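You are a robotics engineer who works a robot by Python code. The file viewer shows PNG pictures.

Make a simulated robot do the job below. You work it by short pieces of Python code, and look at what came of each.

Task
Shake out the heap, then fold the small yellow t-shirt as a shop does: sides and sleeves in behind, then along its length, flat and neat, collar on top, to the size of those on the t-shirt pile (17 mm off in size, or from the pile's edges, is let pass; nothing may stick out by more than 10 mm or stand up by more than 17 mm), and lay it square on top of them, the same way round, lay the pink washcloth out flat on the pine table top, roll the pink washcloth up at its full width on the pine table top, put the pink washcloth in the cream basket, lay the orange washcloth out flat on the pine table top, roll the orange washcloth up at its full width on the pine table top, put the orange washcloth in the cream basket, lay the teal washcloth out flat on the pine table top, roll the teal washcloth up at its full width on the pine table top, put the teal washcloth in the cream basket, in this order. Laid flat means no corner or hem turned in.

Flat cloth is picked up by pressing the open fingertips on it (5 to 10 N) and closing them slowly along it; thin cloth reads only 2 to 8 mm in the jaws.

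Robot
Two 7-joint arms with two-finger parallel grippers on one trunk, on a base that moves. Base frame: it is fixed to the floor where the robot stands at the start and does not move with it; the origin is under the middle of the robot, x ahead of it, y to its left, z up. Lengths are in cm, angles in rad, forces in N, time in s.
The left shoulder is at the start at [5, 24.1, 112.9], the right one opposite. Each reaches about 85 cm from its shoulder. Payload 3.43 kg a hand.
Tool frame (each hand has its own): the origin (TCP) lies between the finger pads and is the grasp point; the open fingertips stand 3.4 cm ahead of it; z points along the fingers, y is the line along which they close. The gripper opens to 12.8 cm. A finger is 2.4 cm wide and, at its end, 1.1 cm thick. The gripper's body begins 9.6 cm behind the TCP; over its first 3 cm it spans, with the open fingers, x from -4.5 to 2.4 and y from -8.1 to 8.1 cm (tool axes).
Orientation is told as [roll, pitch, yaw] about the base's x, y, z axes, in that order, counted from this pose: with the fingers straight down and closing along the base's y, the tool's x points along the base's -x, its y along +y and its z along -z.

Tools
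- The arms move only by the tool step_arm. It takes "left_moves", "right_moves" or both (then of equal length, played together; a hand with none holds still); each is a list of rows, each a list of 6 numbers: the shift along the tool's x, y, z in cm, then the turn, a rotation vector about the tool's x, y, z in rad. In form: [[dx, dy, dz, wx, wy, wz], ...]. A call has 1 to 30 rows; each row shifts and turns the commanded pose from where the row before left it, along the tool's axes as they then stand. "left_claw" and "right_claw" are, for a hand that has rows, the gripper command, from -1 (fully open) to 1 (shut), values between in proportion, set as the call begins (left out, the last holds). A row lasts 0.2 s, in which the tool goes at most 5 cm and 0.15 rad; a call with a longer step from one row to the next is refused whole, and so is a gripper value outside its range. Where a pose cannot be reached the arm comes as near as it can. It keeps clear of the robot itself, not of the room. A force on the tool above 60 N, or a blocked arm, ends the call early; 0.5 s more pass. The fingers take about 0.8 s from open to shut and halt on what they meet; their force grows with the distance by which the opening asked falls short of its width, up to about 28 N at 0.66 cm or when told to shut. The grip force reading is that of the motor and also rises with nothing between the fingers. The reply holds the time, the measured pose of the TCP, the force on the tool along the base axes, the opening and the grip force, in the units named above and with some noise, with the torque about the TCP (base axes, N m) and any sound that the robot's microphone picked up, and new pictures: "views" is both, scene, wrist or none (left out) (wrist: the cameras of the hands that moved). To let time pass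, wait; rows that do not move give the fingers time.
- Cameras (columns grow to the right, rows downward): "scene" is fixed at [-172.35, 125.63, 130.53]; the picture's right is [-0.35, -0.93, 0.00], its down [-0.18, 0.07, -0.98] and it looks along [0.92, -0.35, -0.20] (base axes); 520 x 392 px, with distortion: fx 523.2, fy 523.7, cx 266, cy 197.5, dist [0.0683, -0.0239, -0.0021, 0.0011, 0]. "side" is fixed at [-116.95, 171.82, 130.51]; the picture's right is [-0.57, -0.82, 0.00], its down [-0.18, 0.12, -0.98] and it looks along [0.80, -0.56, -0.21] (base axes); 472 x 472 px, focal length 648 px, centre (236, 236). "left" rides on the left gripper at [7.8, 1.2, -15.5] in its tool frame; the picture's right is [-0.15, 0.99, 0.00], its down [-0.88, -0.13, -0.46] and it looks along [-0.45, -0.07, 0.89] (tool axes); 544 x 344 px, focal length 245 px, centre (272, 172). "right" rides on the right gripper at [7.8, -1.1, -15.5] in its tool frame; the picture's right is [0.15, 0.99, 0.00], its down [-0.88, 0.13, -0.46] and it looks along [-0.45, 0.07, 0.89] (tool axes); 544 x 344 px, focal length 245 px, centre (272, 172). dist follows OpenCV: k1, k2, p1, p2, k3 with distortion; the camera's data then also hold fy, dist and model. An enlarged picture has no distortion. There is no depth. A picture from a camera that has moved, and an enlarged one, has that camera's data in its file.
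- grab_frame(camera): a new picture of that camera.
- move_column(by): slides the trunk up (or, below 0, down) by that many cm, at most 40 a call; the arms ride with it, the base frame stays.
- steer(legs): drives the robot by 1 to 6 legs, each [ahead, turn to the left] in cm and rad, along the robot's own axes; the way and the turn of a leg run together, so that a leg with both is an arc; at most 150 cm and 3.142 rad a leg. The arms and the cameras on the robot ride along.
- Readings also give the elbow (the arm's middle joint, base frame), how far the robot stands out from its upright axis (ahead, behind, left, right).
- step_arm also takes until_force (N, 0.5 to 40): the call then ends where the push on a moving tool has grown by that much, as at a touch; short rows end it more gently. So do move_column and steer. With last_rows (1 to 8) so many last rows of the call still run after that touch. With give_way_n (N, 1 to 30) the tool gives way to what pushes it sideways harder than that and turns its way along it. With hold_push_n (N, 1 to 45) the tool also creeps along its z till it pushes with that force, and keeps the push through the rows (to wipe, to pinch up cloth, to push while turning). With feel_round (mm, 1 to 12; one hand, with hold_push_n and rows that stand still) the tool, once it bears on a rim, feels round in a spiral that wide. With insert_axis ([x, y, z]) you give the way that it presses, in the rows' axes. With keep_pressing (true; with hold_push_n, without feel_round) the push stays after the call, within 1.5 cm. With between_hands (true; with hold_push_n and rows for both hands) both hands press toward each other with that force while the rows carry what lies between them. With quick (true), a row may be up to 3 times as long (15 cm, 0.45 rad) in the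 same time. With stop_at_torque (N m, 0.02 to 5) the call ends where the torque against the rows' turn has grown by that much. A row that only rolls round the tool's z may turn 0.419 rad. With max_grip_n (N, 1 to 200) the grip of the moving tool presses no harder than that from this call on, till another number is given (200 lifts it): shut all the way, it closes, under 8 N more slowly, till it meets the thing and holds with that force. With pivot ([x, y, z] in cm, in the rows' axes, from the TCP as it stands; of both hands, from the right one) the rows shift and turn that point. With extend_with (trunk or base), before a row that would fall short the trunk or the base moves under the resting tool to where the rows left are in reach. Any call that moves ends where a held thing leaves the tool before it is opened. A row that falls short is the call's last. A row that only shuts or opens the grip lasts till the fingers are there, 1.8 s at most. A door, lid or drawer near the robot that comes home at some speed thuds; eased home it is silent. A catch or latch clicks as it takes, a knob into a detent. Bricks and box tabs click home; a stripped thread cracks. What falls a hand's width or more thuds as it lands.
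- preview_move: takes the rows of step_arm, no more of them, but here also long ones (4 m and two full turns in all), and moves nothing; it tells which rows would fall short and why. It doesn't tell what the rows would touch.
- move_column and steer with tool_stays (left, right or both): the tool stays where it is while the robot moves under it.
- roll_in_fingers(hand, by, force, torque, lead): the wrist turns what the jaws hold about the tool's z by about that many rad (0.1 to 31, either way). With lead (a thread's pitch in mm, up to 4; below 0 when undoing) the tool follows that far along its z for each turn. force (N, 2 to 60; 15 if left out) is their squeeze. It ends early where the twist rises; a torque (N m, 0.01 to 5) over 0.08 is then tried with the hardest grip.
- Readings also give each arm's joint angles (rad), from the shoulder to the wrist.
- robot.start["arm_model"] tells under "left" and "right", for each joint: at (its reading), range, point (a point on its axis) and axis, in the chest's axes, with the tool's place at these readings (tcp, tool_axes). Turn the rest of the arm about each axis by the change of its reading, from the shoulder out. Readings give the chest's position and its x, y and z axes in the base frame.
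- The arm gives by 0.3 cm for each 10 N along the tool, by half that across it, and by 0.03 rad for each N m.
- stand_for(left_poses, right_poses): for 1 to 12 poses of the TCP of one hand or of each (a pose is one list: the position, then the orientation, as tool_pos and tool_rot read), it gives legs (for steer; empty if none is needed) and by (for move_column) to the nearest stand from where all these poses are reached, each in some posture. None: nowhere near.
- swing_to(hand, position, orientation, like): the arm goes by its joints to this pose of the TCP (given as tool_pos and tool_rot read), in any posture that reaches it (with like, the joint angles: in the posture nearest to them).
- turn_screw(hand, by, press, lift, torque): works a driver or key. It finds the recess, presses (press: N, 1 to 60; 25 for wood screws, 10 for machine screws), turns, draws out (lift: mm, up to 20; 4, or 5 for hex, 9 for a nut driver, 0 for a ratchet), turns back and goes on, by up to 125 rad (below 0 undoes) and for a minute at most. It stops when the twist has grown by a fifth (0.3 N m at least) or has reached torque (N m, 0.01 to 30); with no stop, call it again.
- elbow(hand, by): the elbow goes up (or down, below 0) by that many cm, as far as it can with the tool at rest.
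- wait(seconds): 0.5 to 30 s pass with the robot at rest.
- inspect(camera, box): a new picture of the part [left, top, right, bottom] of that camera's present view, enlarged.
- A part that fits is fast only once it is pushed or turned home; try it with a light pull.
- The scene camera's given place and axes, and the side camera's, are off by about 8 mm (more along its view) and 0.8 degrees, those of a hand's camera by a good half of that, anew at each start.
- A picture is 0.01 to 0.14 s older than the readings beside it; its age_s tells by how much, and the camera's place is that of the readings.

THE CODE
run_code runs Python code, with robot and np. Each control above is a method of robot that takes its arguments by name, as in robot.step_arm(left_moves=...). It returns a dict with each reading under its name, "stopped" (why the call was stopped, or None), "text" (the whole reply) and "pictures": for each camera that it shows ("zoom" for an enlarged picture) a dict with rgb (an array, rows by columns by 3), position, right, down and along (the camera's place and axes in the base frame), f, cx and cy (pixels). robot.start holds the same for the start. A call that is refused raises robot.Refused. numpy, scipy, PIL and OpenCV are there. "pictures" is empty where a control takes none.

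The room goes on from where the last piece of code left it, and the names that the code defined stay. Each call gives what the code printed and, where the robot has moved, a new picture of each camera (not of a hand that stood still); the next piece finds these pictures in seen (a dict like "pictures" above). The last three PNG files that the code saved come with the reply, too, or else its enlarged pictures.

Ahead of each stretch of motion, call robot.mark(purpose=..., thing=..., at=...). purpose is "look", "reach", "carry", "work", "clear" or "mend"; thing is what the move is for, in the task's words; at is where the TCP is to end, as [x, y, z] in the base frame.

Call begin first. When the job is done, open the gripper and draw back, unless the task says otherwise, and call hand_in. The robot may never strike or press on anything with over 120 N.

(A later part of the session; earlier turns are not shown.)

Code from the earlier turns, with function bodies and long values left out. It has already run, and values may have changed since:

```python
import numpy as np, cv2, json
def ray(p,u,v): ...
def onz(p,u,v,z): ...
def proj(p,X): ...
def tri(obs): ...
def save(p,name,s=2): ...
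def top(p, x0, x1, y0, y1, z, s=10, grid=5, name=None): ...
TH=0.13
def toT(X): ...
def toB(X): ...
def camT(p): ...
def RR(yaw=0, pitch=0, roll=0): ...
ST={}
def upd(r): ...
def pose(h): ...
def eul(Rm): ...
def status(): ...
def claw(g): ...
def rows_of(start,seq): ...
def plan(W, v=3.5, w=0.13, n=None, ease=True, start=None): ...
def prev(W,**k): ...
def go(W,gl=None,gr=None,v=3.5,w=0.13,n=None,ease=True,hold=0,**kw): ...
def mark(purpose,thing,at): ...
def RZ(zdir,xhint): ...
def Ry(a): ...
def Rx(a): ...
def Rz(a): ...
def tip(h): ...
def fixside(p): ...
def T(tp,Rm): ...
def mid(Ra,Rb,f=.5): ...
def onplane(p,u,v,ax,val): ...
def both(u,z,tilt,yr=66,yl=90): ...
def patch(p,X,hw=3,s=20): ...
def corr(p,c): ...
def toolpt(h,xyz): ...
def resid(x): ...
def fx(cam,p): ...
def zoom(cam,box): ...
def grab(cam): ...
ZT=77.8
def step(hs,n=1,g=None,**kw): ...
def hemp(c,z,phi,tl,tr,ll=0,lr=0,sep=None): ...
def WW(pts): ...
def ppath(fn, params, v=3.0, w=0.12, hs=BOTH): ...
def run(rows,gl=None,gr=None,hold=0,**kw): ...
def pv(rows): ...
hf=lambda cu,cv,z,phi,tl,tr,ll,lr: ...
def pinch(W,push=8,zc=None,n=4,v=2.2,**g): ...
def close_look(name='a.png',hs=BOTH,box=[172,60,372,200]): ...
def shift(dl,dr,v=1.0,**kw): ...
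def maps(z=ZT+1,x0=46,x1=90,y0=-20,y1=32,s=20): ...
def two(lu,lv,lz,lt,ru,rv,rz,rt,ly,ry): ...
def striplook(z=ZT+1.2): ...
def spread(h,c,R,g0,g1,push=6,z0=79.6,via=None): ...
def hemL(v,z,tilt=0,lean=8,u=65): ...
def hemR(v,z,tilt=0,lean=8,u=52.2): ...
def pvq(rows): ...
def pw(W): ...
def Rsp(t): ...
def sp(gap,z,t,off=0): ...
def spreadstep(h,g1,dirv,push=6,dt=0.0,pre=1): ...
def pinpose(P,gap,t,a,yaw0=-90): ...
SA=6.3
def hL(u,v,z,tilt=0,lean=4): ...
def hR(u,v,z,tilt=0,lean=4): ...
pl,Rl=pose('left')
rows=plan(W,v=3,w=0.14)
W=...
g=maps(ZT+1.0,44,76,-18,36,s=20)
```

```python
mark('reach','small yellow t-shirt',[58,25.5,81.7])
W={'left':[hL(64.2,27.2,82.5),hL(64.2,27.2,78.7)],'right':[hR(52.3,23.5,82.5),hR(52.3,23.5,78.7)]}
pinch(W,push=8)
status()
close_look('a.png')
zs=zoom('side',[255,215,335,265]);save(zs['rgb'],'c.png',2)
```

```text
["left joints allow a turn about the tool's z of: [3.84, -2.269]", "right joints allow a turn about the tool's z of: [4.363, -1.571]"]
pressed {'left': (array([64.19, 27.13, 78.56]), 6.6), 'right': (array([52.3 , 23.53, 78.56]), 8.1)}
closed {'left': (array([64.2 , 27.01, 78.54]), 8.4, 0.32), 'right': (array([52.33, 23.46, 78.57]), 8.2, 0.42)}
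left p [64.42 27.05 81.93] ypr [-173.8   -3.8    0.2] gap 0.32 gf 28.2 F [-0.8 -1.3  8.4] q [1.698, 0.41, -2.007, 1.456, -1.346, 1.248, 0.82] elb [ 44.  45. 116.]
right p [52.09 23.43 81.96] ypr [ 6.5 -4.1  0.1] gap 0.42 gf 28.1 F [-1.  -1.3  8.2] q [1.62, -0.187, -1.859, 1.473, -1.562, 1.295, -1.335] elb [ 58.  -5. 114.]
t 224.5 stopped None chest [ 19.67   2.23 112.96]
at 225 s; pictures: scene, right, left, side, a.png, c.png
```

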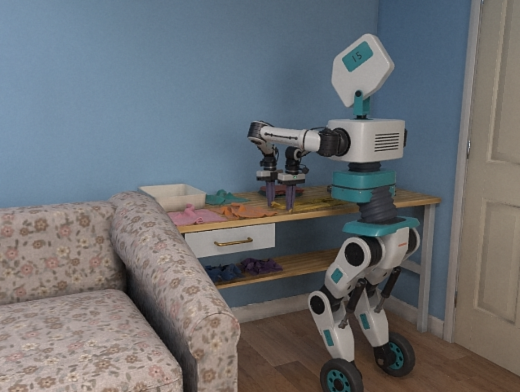

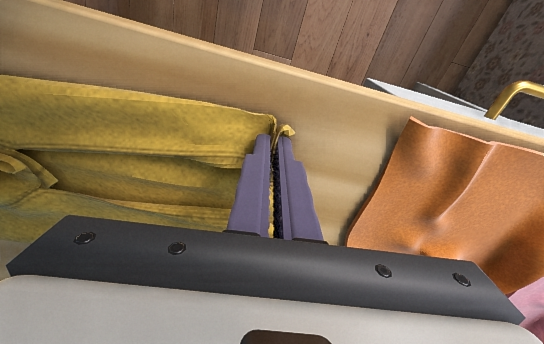

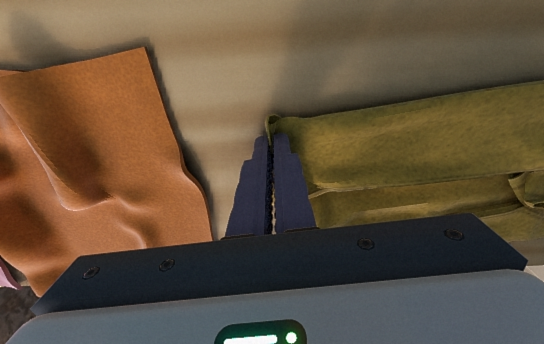

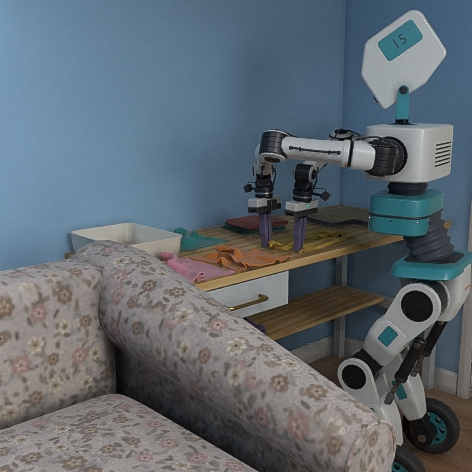

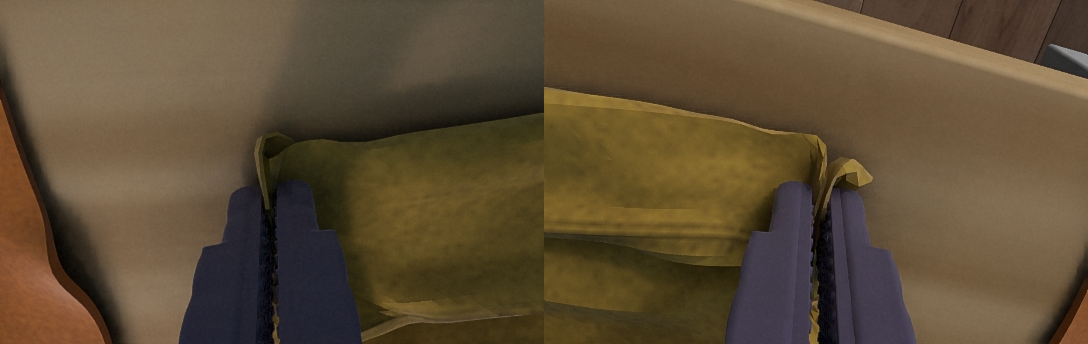

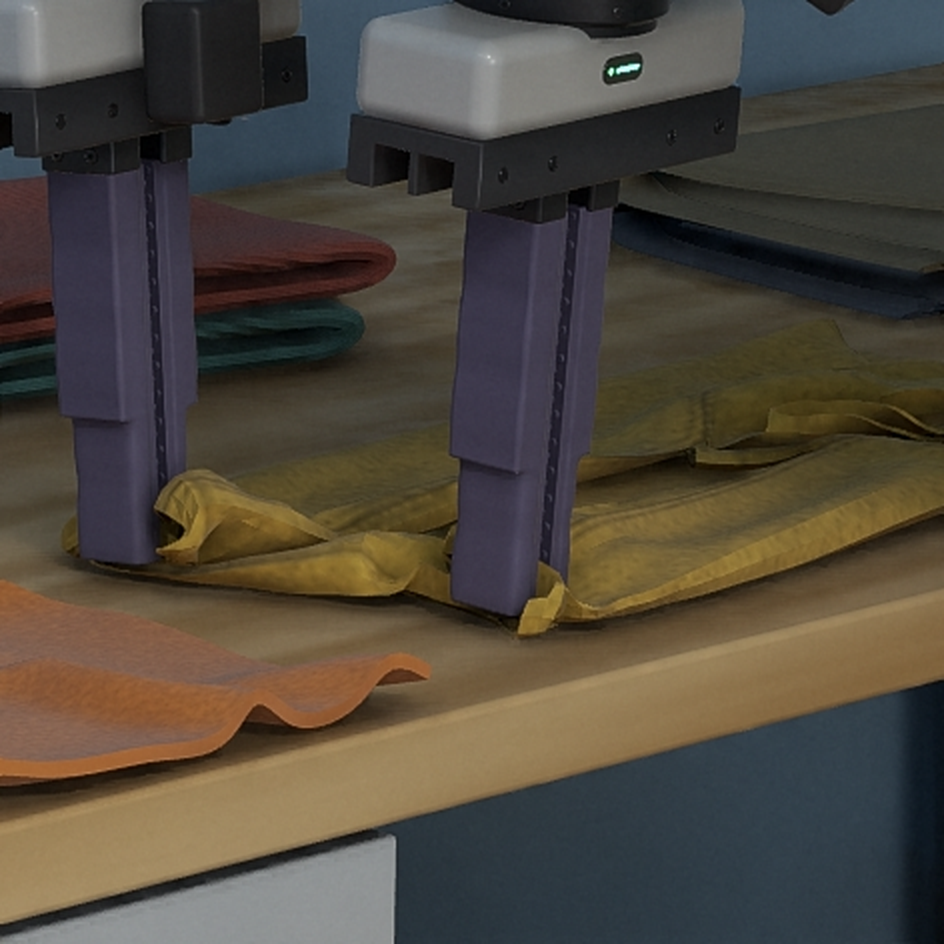

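```python
es=np.array([-np.sin(np.radians(SA)),np.cos(np.radians(SA))]);ew=np.array([es[1],-es[0]])
def sw(s,w): return np.array([60,0])+s*es+w*ew
def tosw(p): q=np.array(p[:2])-[60,0];return q@es,q@ew
sL,wL=tosw(tip('left'));sR,wR=tosw(tip('right'));print(sL,wL,sR,wR)
SN=8.7
def fold(x,h,dw=0,tl=0,tr=0):
    # x: 1 at the start, -1 at the far end (share of the lever); h: height as share of the lever
    LL,LR=sL-SN,sR-SN
    return hL(*sw(SN+x*LL,wL+dw),78.6+h*LL,tl),hR(*sw(SN+x*LR,wR+dw),78.6+h*LR,tr)
mark('work','small yellow t-shirt',[60,8,95])
rows=ppath(fold,[(1,0,0),(0.95,0.22,0),(0.74,0.56,0.1),(0.38,0.78,0.2),(0.0,0.83,0.2)],v=2.2)
if pv(rows):
    run(rows)
    r=upd(robot.steer(legs=[[0,np.radians(-18)]],tool_stays='both'));print(r['stopped'],ST['robot x, y, heading'])
status()
g=maps(ZT+0.8,44,76,-18,20,s=26)
zs=zoom('side',[260,175,370,265]);save(zs['rgb'],'c.png',3)
```

```text
26.389202810383328 7.136881115490632 24.15998575918281 -5.054196168857147
14 rows: every row is in reach
None [19.05, 4.82, 0.073]
left p [66.6   9.78 96.26] ypr [-173.5   -4.    -0.3] gap 0.29 gf 28.0 F [-1.9  0.  -1.4] q [1.962, 0.429, -1.89, 1.581, -1.15, 1.456, 1.225] elb [ 54.  36. 123.]
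right p [53.91  8.28 94.52] ypr [ 6.4 -3.9 -0.1] gap 0.42 gf 27.8 F [-0.6  0.6  1.5] q [1.826, 0.005, -1.632, 1.758, -1.398, 1.47, -1.567] elb [ 54. -22. 121.]
t 231.2 stopped None chest [ 19.76   2.3  112.96]
at 231 s; pictures: scene, right, left, side, a.png, b.png, c.png
```

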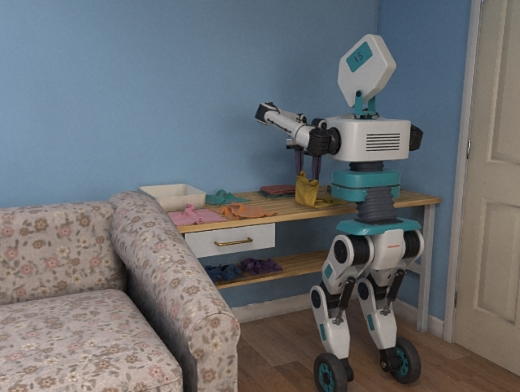

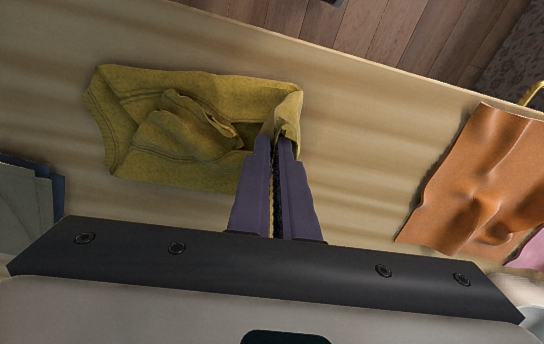

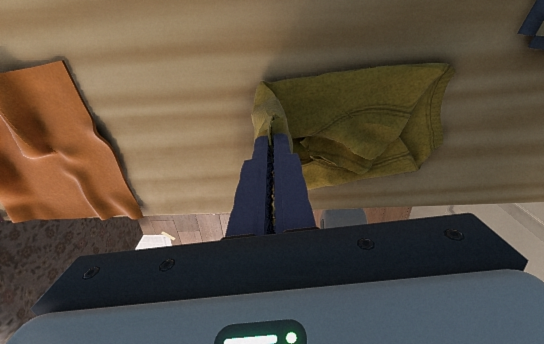

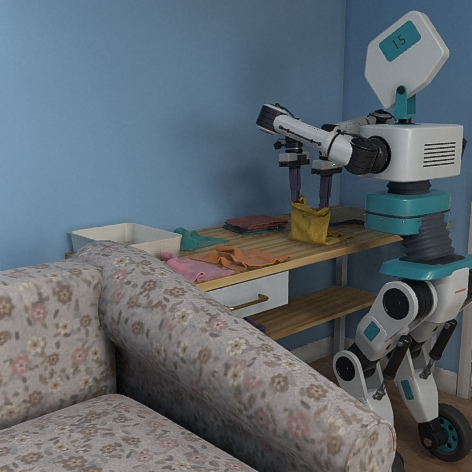

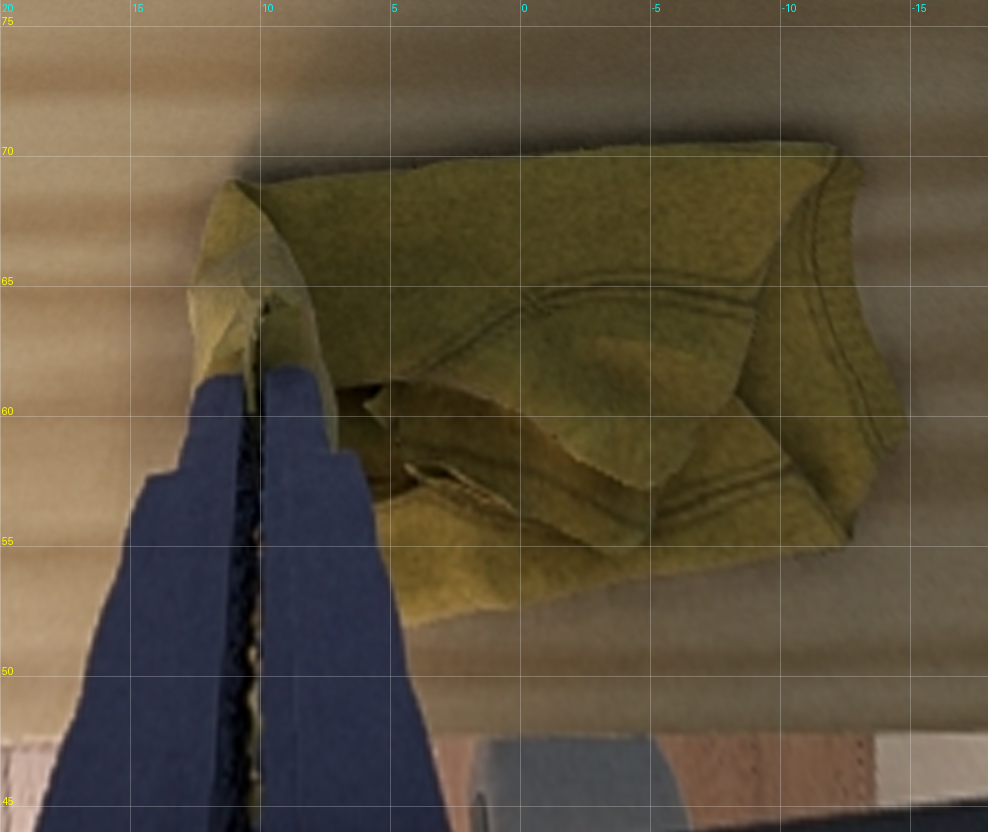

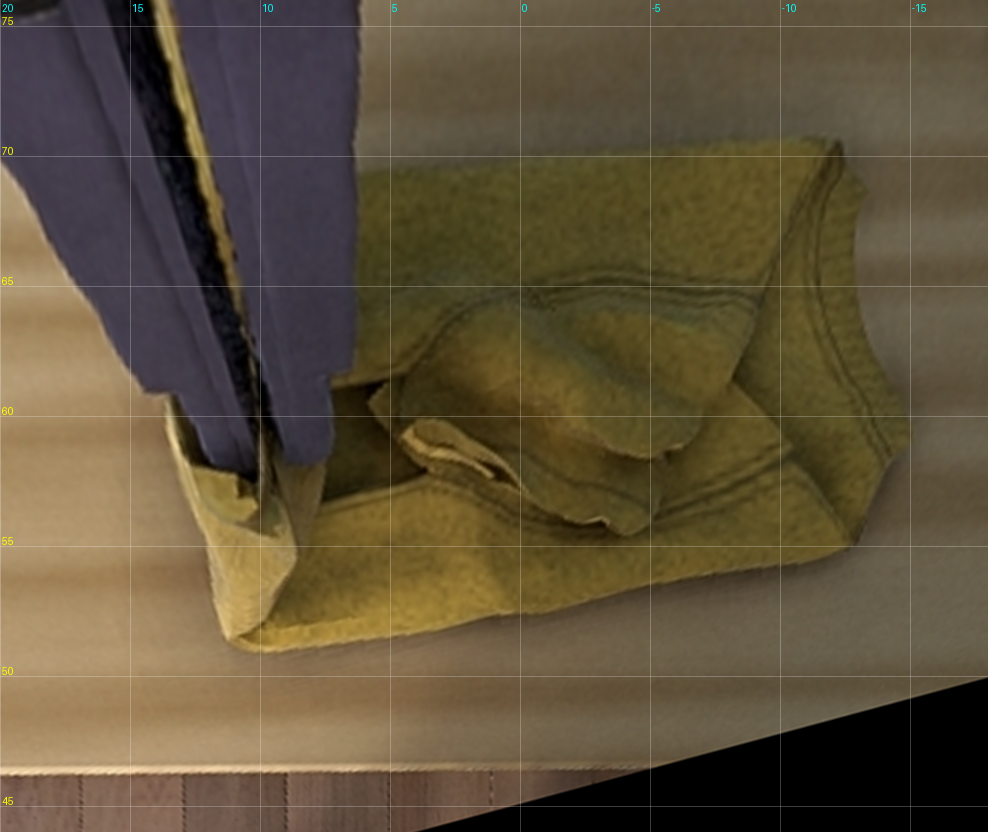

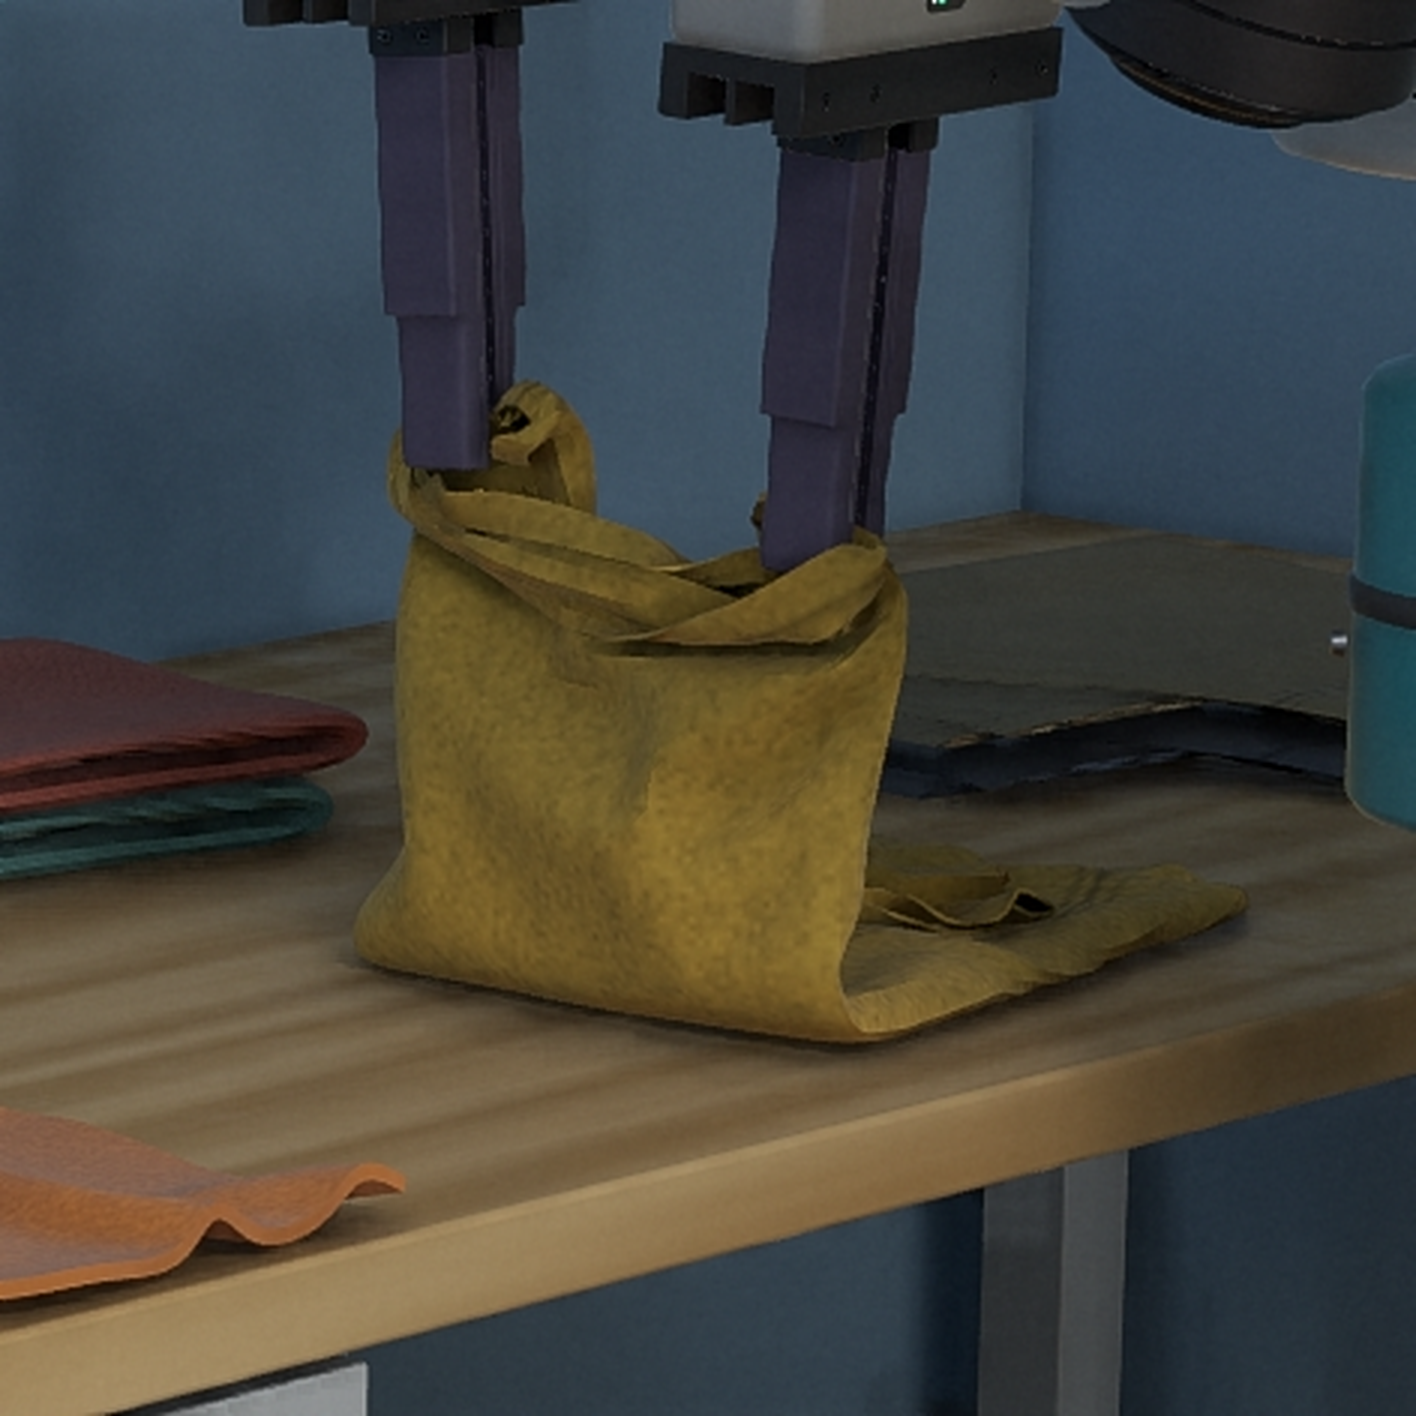

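```python
def fold2(sl,zl,sr,zr,tl,tr,dw=0.3): return hL(*sw(sl,wL+dw),zl,tl),hR(*sw(sr,wR+dw),zr,tr)
s0l,s0r=tosw(tip('left'))[0],tosw(tip('right'))[0];z0l,z0r=tip('left')[2],tip('right')[2]
mark('work','small yellow t-shirt',[62,-8,84.5])
for tl,tr in [(15,25),(10,20),(5,15),(0,10),(0,0)]:
    rows=ppath(fold2,[(s0l,z0l,s0r,z0r,0,0),(2,91.2,2.5,89.8,tl*.3,tr*.3),(-4.2,86.6,-3.4,85.9,tl*.7,tr*.7),(-8.4,81.2,-7.4,81.2,tl,tr)],v=2.0)
    o=pvq(rows);print(tl,tr,o)
    if o=='OK': break
if o=='OK':
    run(rows);status()
    g=maps(ZT+1.5,44,76,-18,16,s=28)
    zs=zoom('side',[275,195,375,265]);save(zs['rgb'],'c.png',3)
```

```text
15 25 left hand would fall short: row 11, 12, 13 (row 11: the arm would meet the robot's body; short by 1.4 cm and 0.017 rad; no clear posture reaches the last pose from here; 
10 20 left hand would fall short: row 12 (row 12: the arm would meet the robot's body; short by 0.4 cm and 0.0 rad; no clear posture reaches the last pose from here; it does wi
5 15 OK
left p [68.6  -7.79 84.57] ypr [-173.3   -3.8   -4.6] gap 0.29 gf 27.4 F [-1.3  2.2  0.2] q [1.646, -0.234, -1.951, 0.859, -1.215, 1.422, 1.199] elb [ 55.  16. 115.]
right p [55.94 -8.72 84.43] ypr [ 5.4 -3.9 14.9] gap 0.42 gf 27.8 F [-0.2 -0.2  1.3] q [1.553, 0.759, -1.768, 2.14, -1.674, 1.133, -1.915] elb [ 46. -43. 112.]
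t 234.3 stopped None chest [ 19.77   2.31 113.31]
at 234 s; pictures: scene, right, left, side, a.png, b.png, c.png
```

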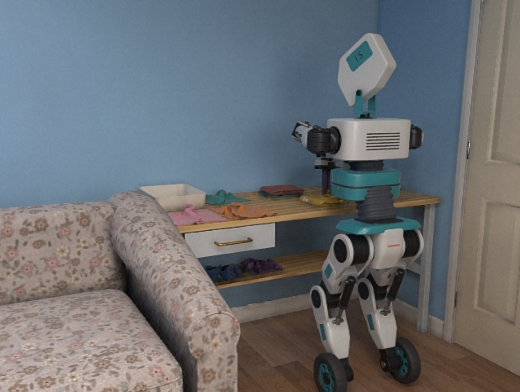

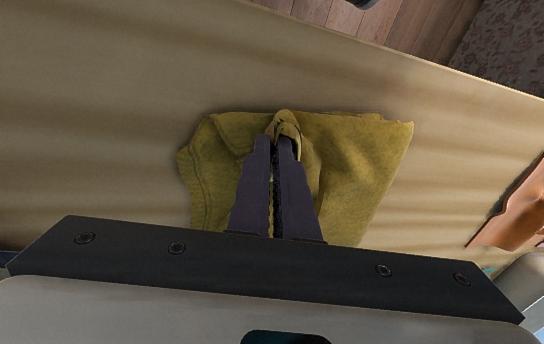

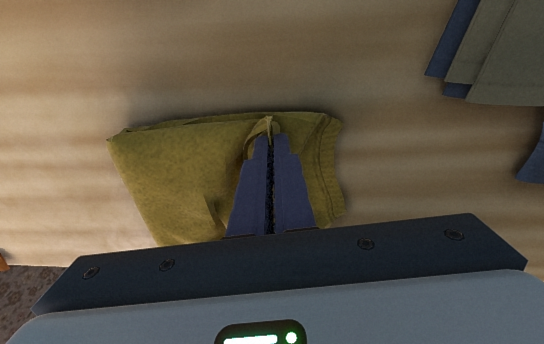

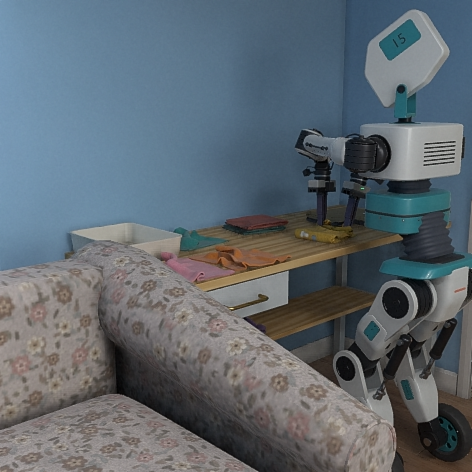

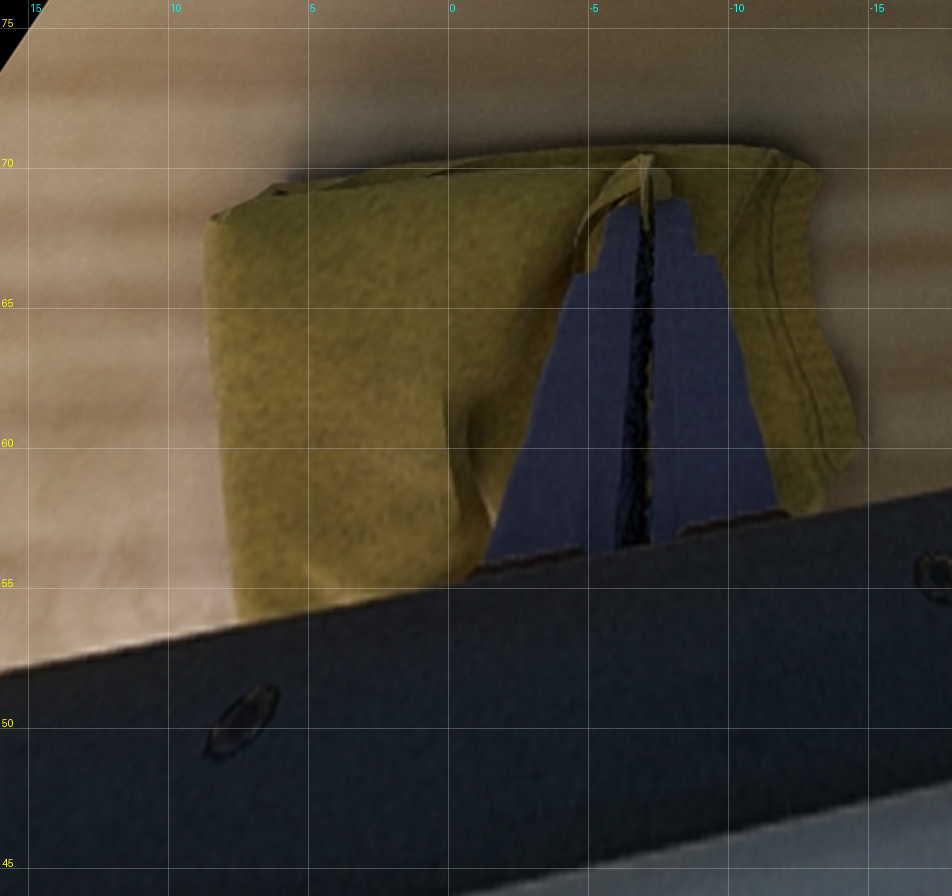

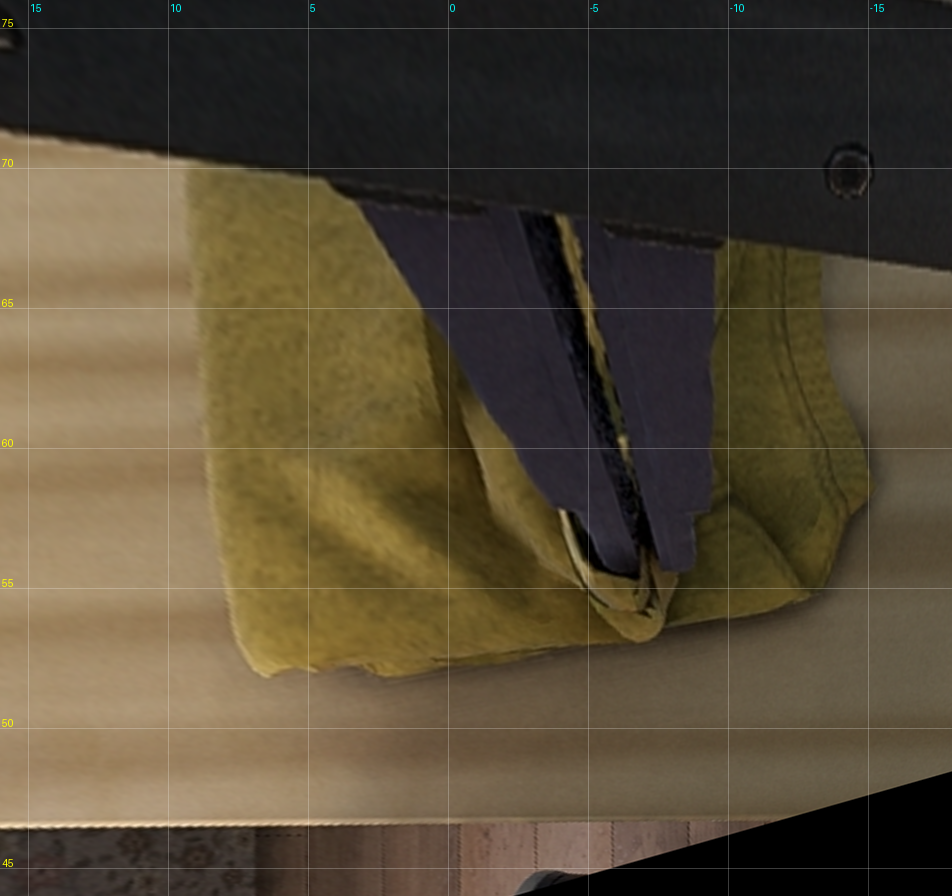

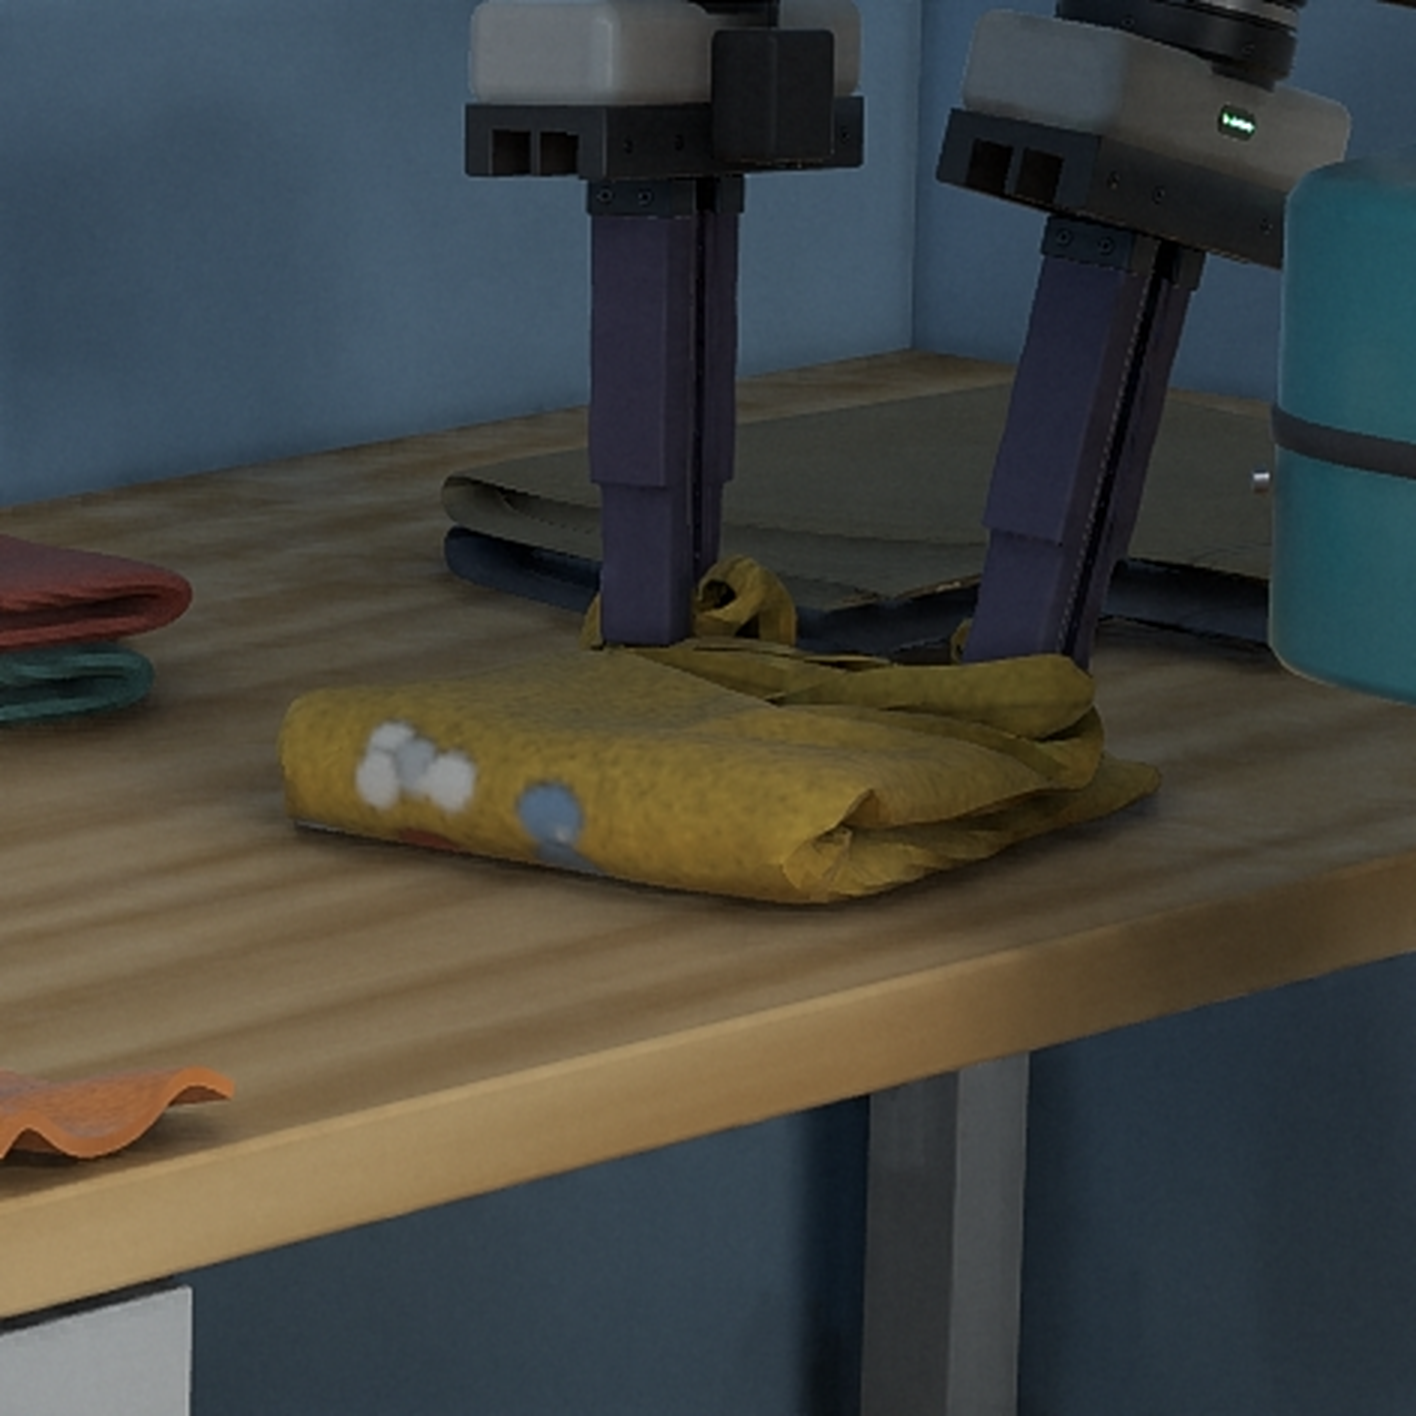

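```python
mark('clear','small yellow t-shirt',[62,-8,92])
e3=np.r_[es,0];w3=np.r_[ew,0]
pl,Rl=pose('left');pr,Rr=pose('right')
run(plan({'left':[(pl-0.9*e3,Rl)],'right':[(pr-0.9*e3,Rr)]},n=2),gl=2.6,gr=2.6,max_grip_n=200,hold=1)
W={'left':[(pl-1.2*e3+[0,0,3],Rl),hL(*sw(-3,wL+0.5),88)],'right':[(pr-1.7*e3+[0,0,3],Rr),hR(*sw(-3,wR),88)]}
rows=plan(W,v=2.2)
if pv(rows): run(rows)
status()
g=maps(ZT+2.2,46,76,-18,14,s=30)
zs=zoom('side',[285,205,365,255]);save(zs['rgb'],'c.png',3)
```

```text
7 rows: every row is in reach
left p [68.15 -2.07 91.37] ypr [-173.7   -3.9    0.4] gap 2.6 gf 0.0 F [-0.1  0.5  0.2] q [1.81, 0.068, -1.868, 1.248, -1.183, 1.403, 1.265] elb [ 56.  25. 120.]
right p [55.05 -3.61 91.45] ypr [ 6.1 -3.9  0.1] gap 2.6 gf 0.1 F [-0.2  0.   0.1] q [1.78, 0.394, -1.707, 2.049, -1.491, 1.426, -1.66] elb [ 52. -34. 119.]
t 237.2 stopped None chest [ 19.75   2.29 112.91]
at 237 s; pictures: scene, right, left, side, a.png, b.png, c.png
```

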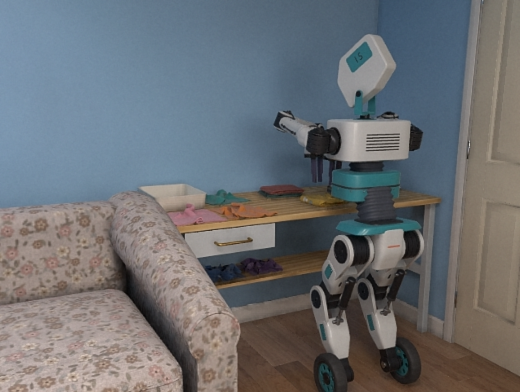

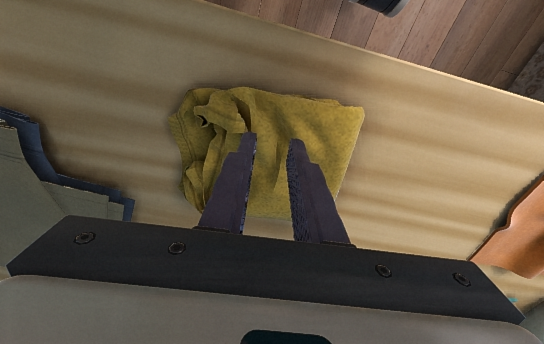

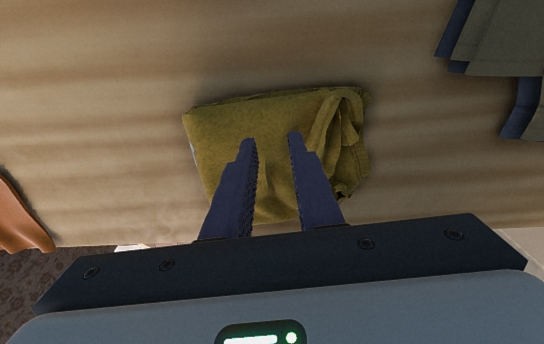

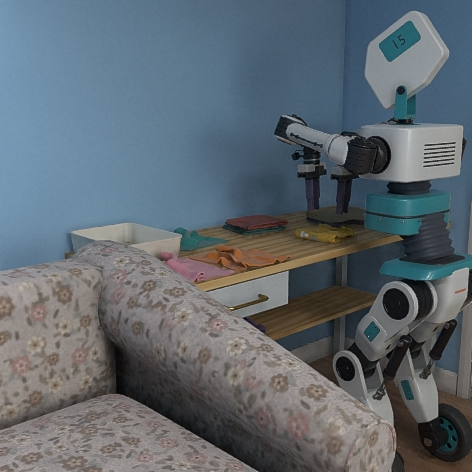

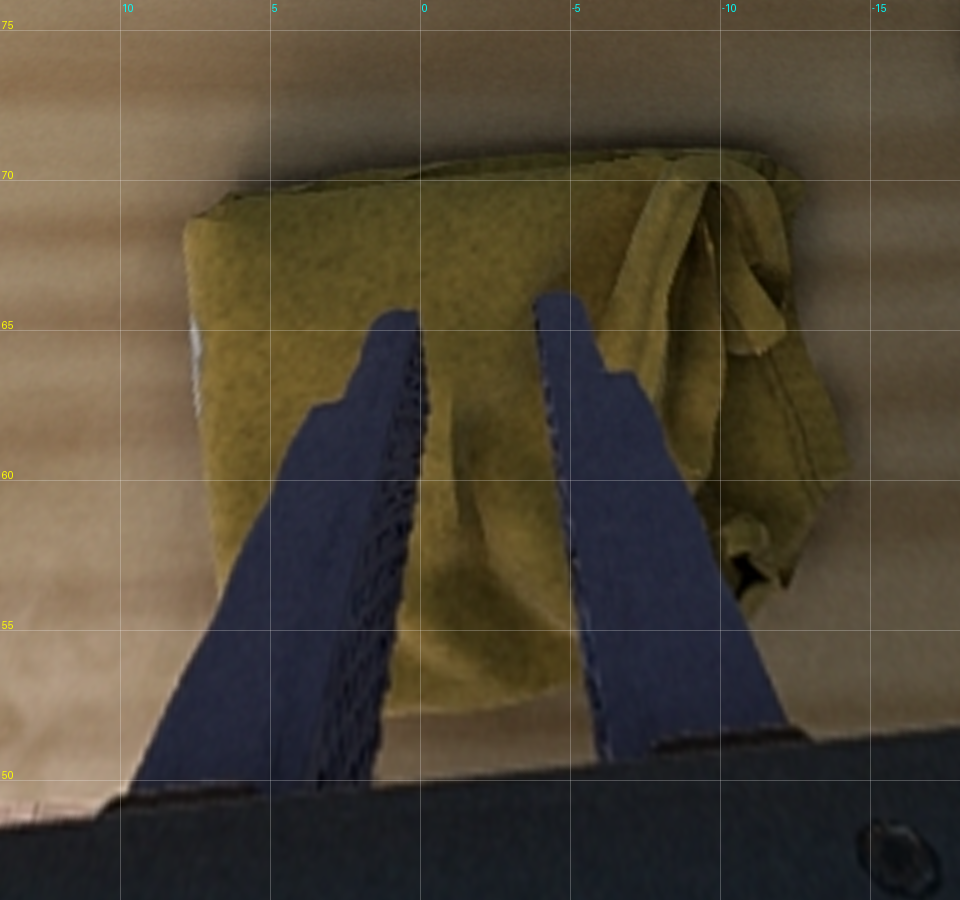

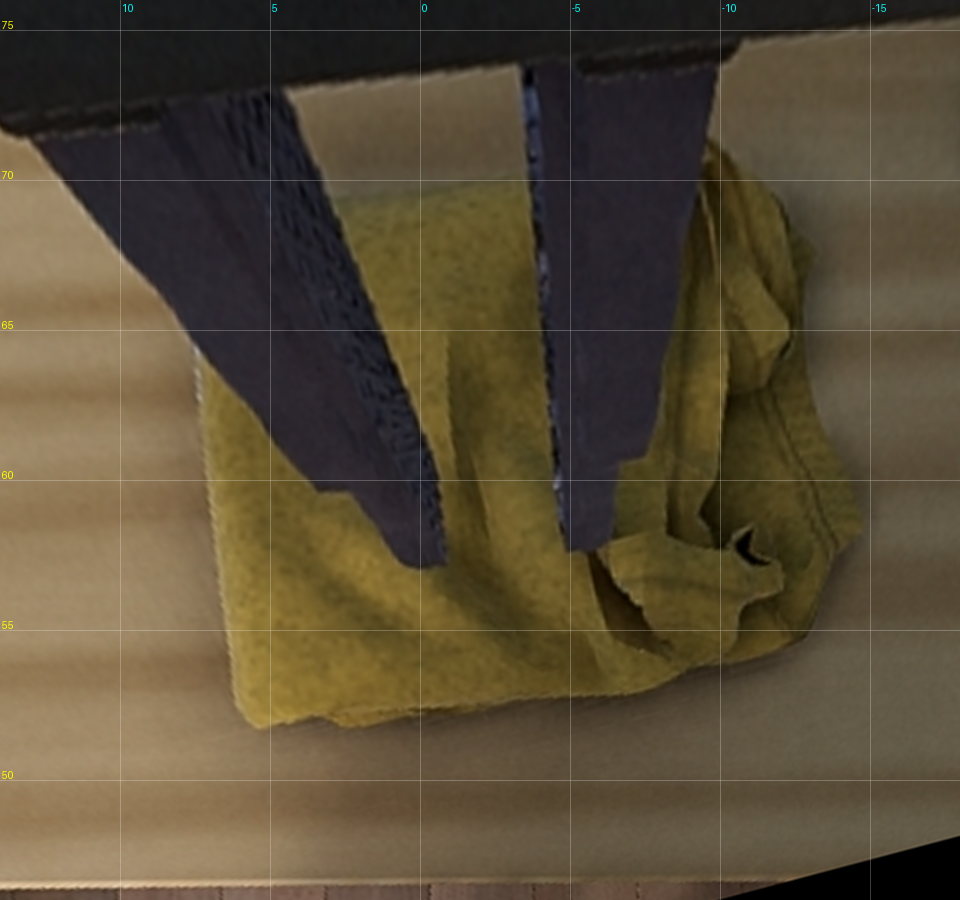

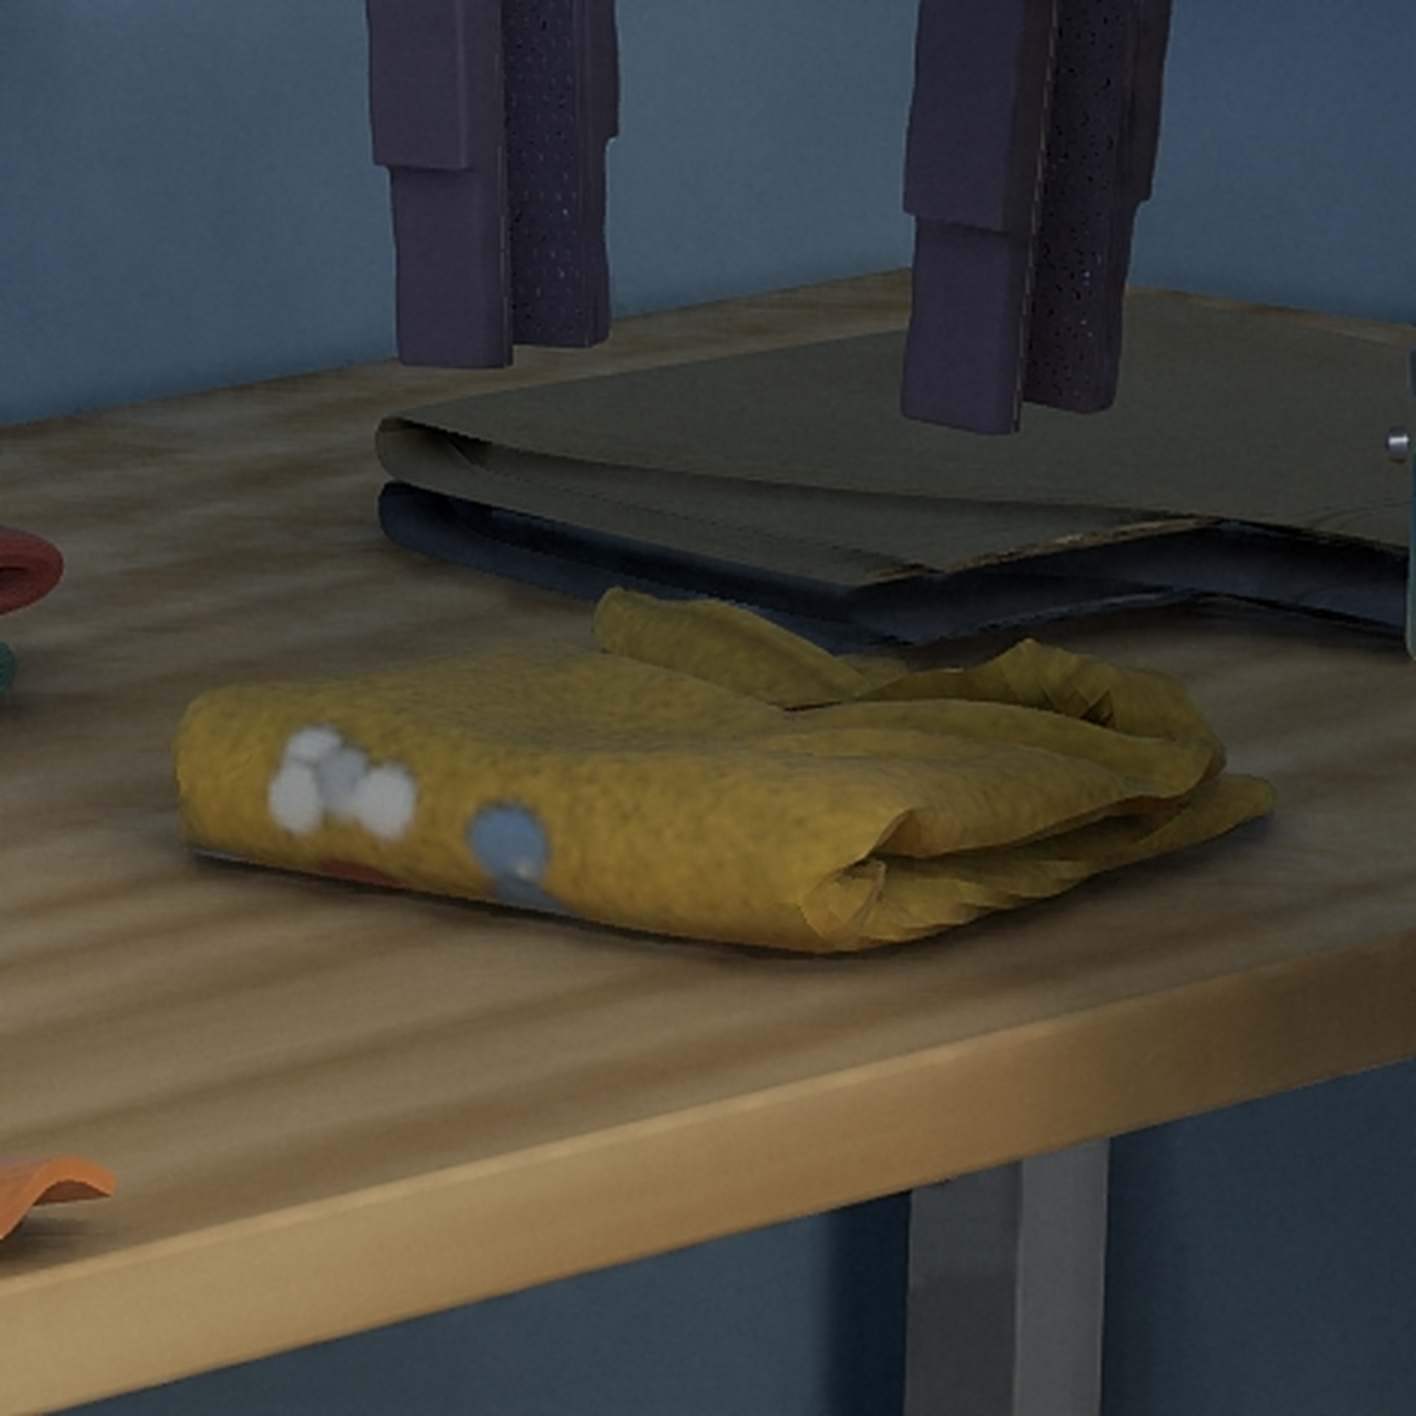

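```python
zl=zoom('left',[280,75,390,215]);zr=zoom('right',[160,75,270,215])
save(zl,'a.png',2);save(zr,'b.png',2)
zs=zoom('scene',[295,185,345,215]);save(zs['rgb'],'c.png',2)
```

```text
at 237 s; pictures: a.png, b.png, c.png
```

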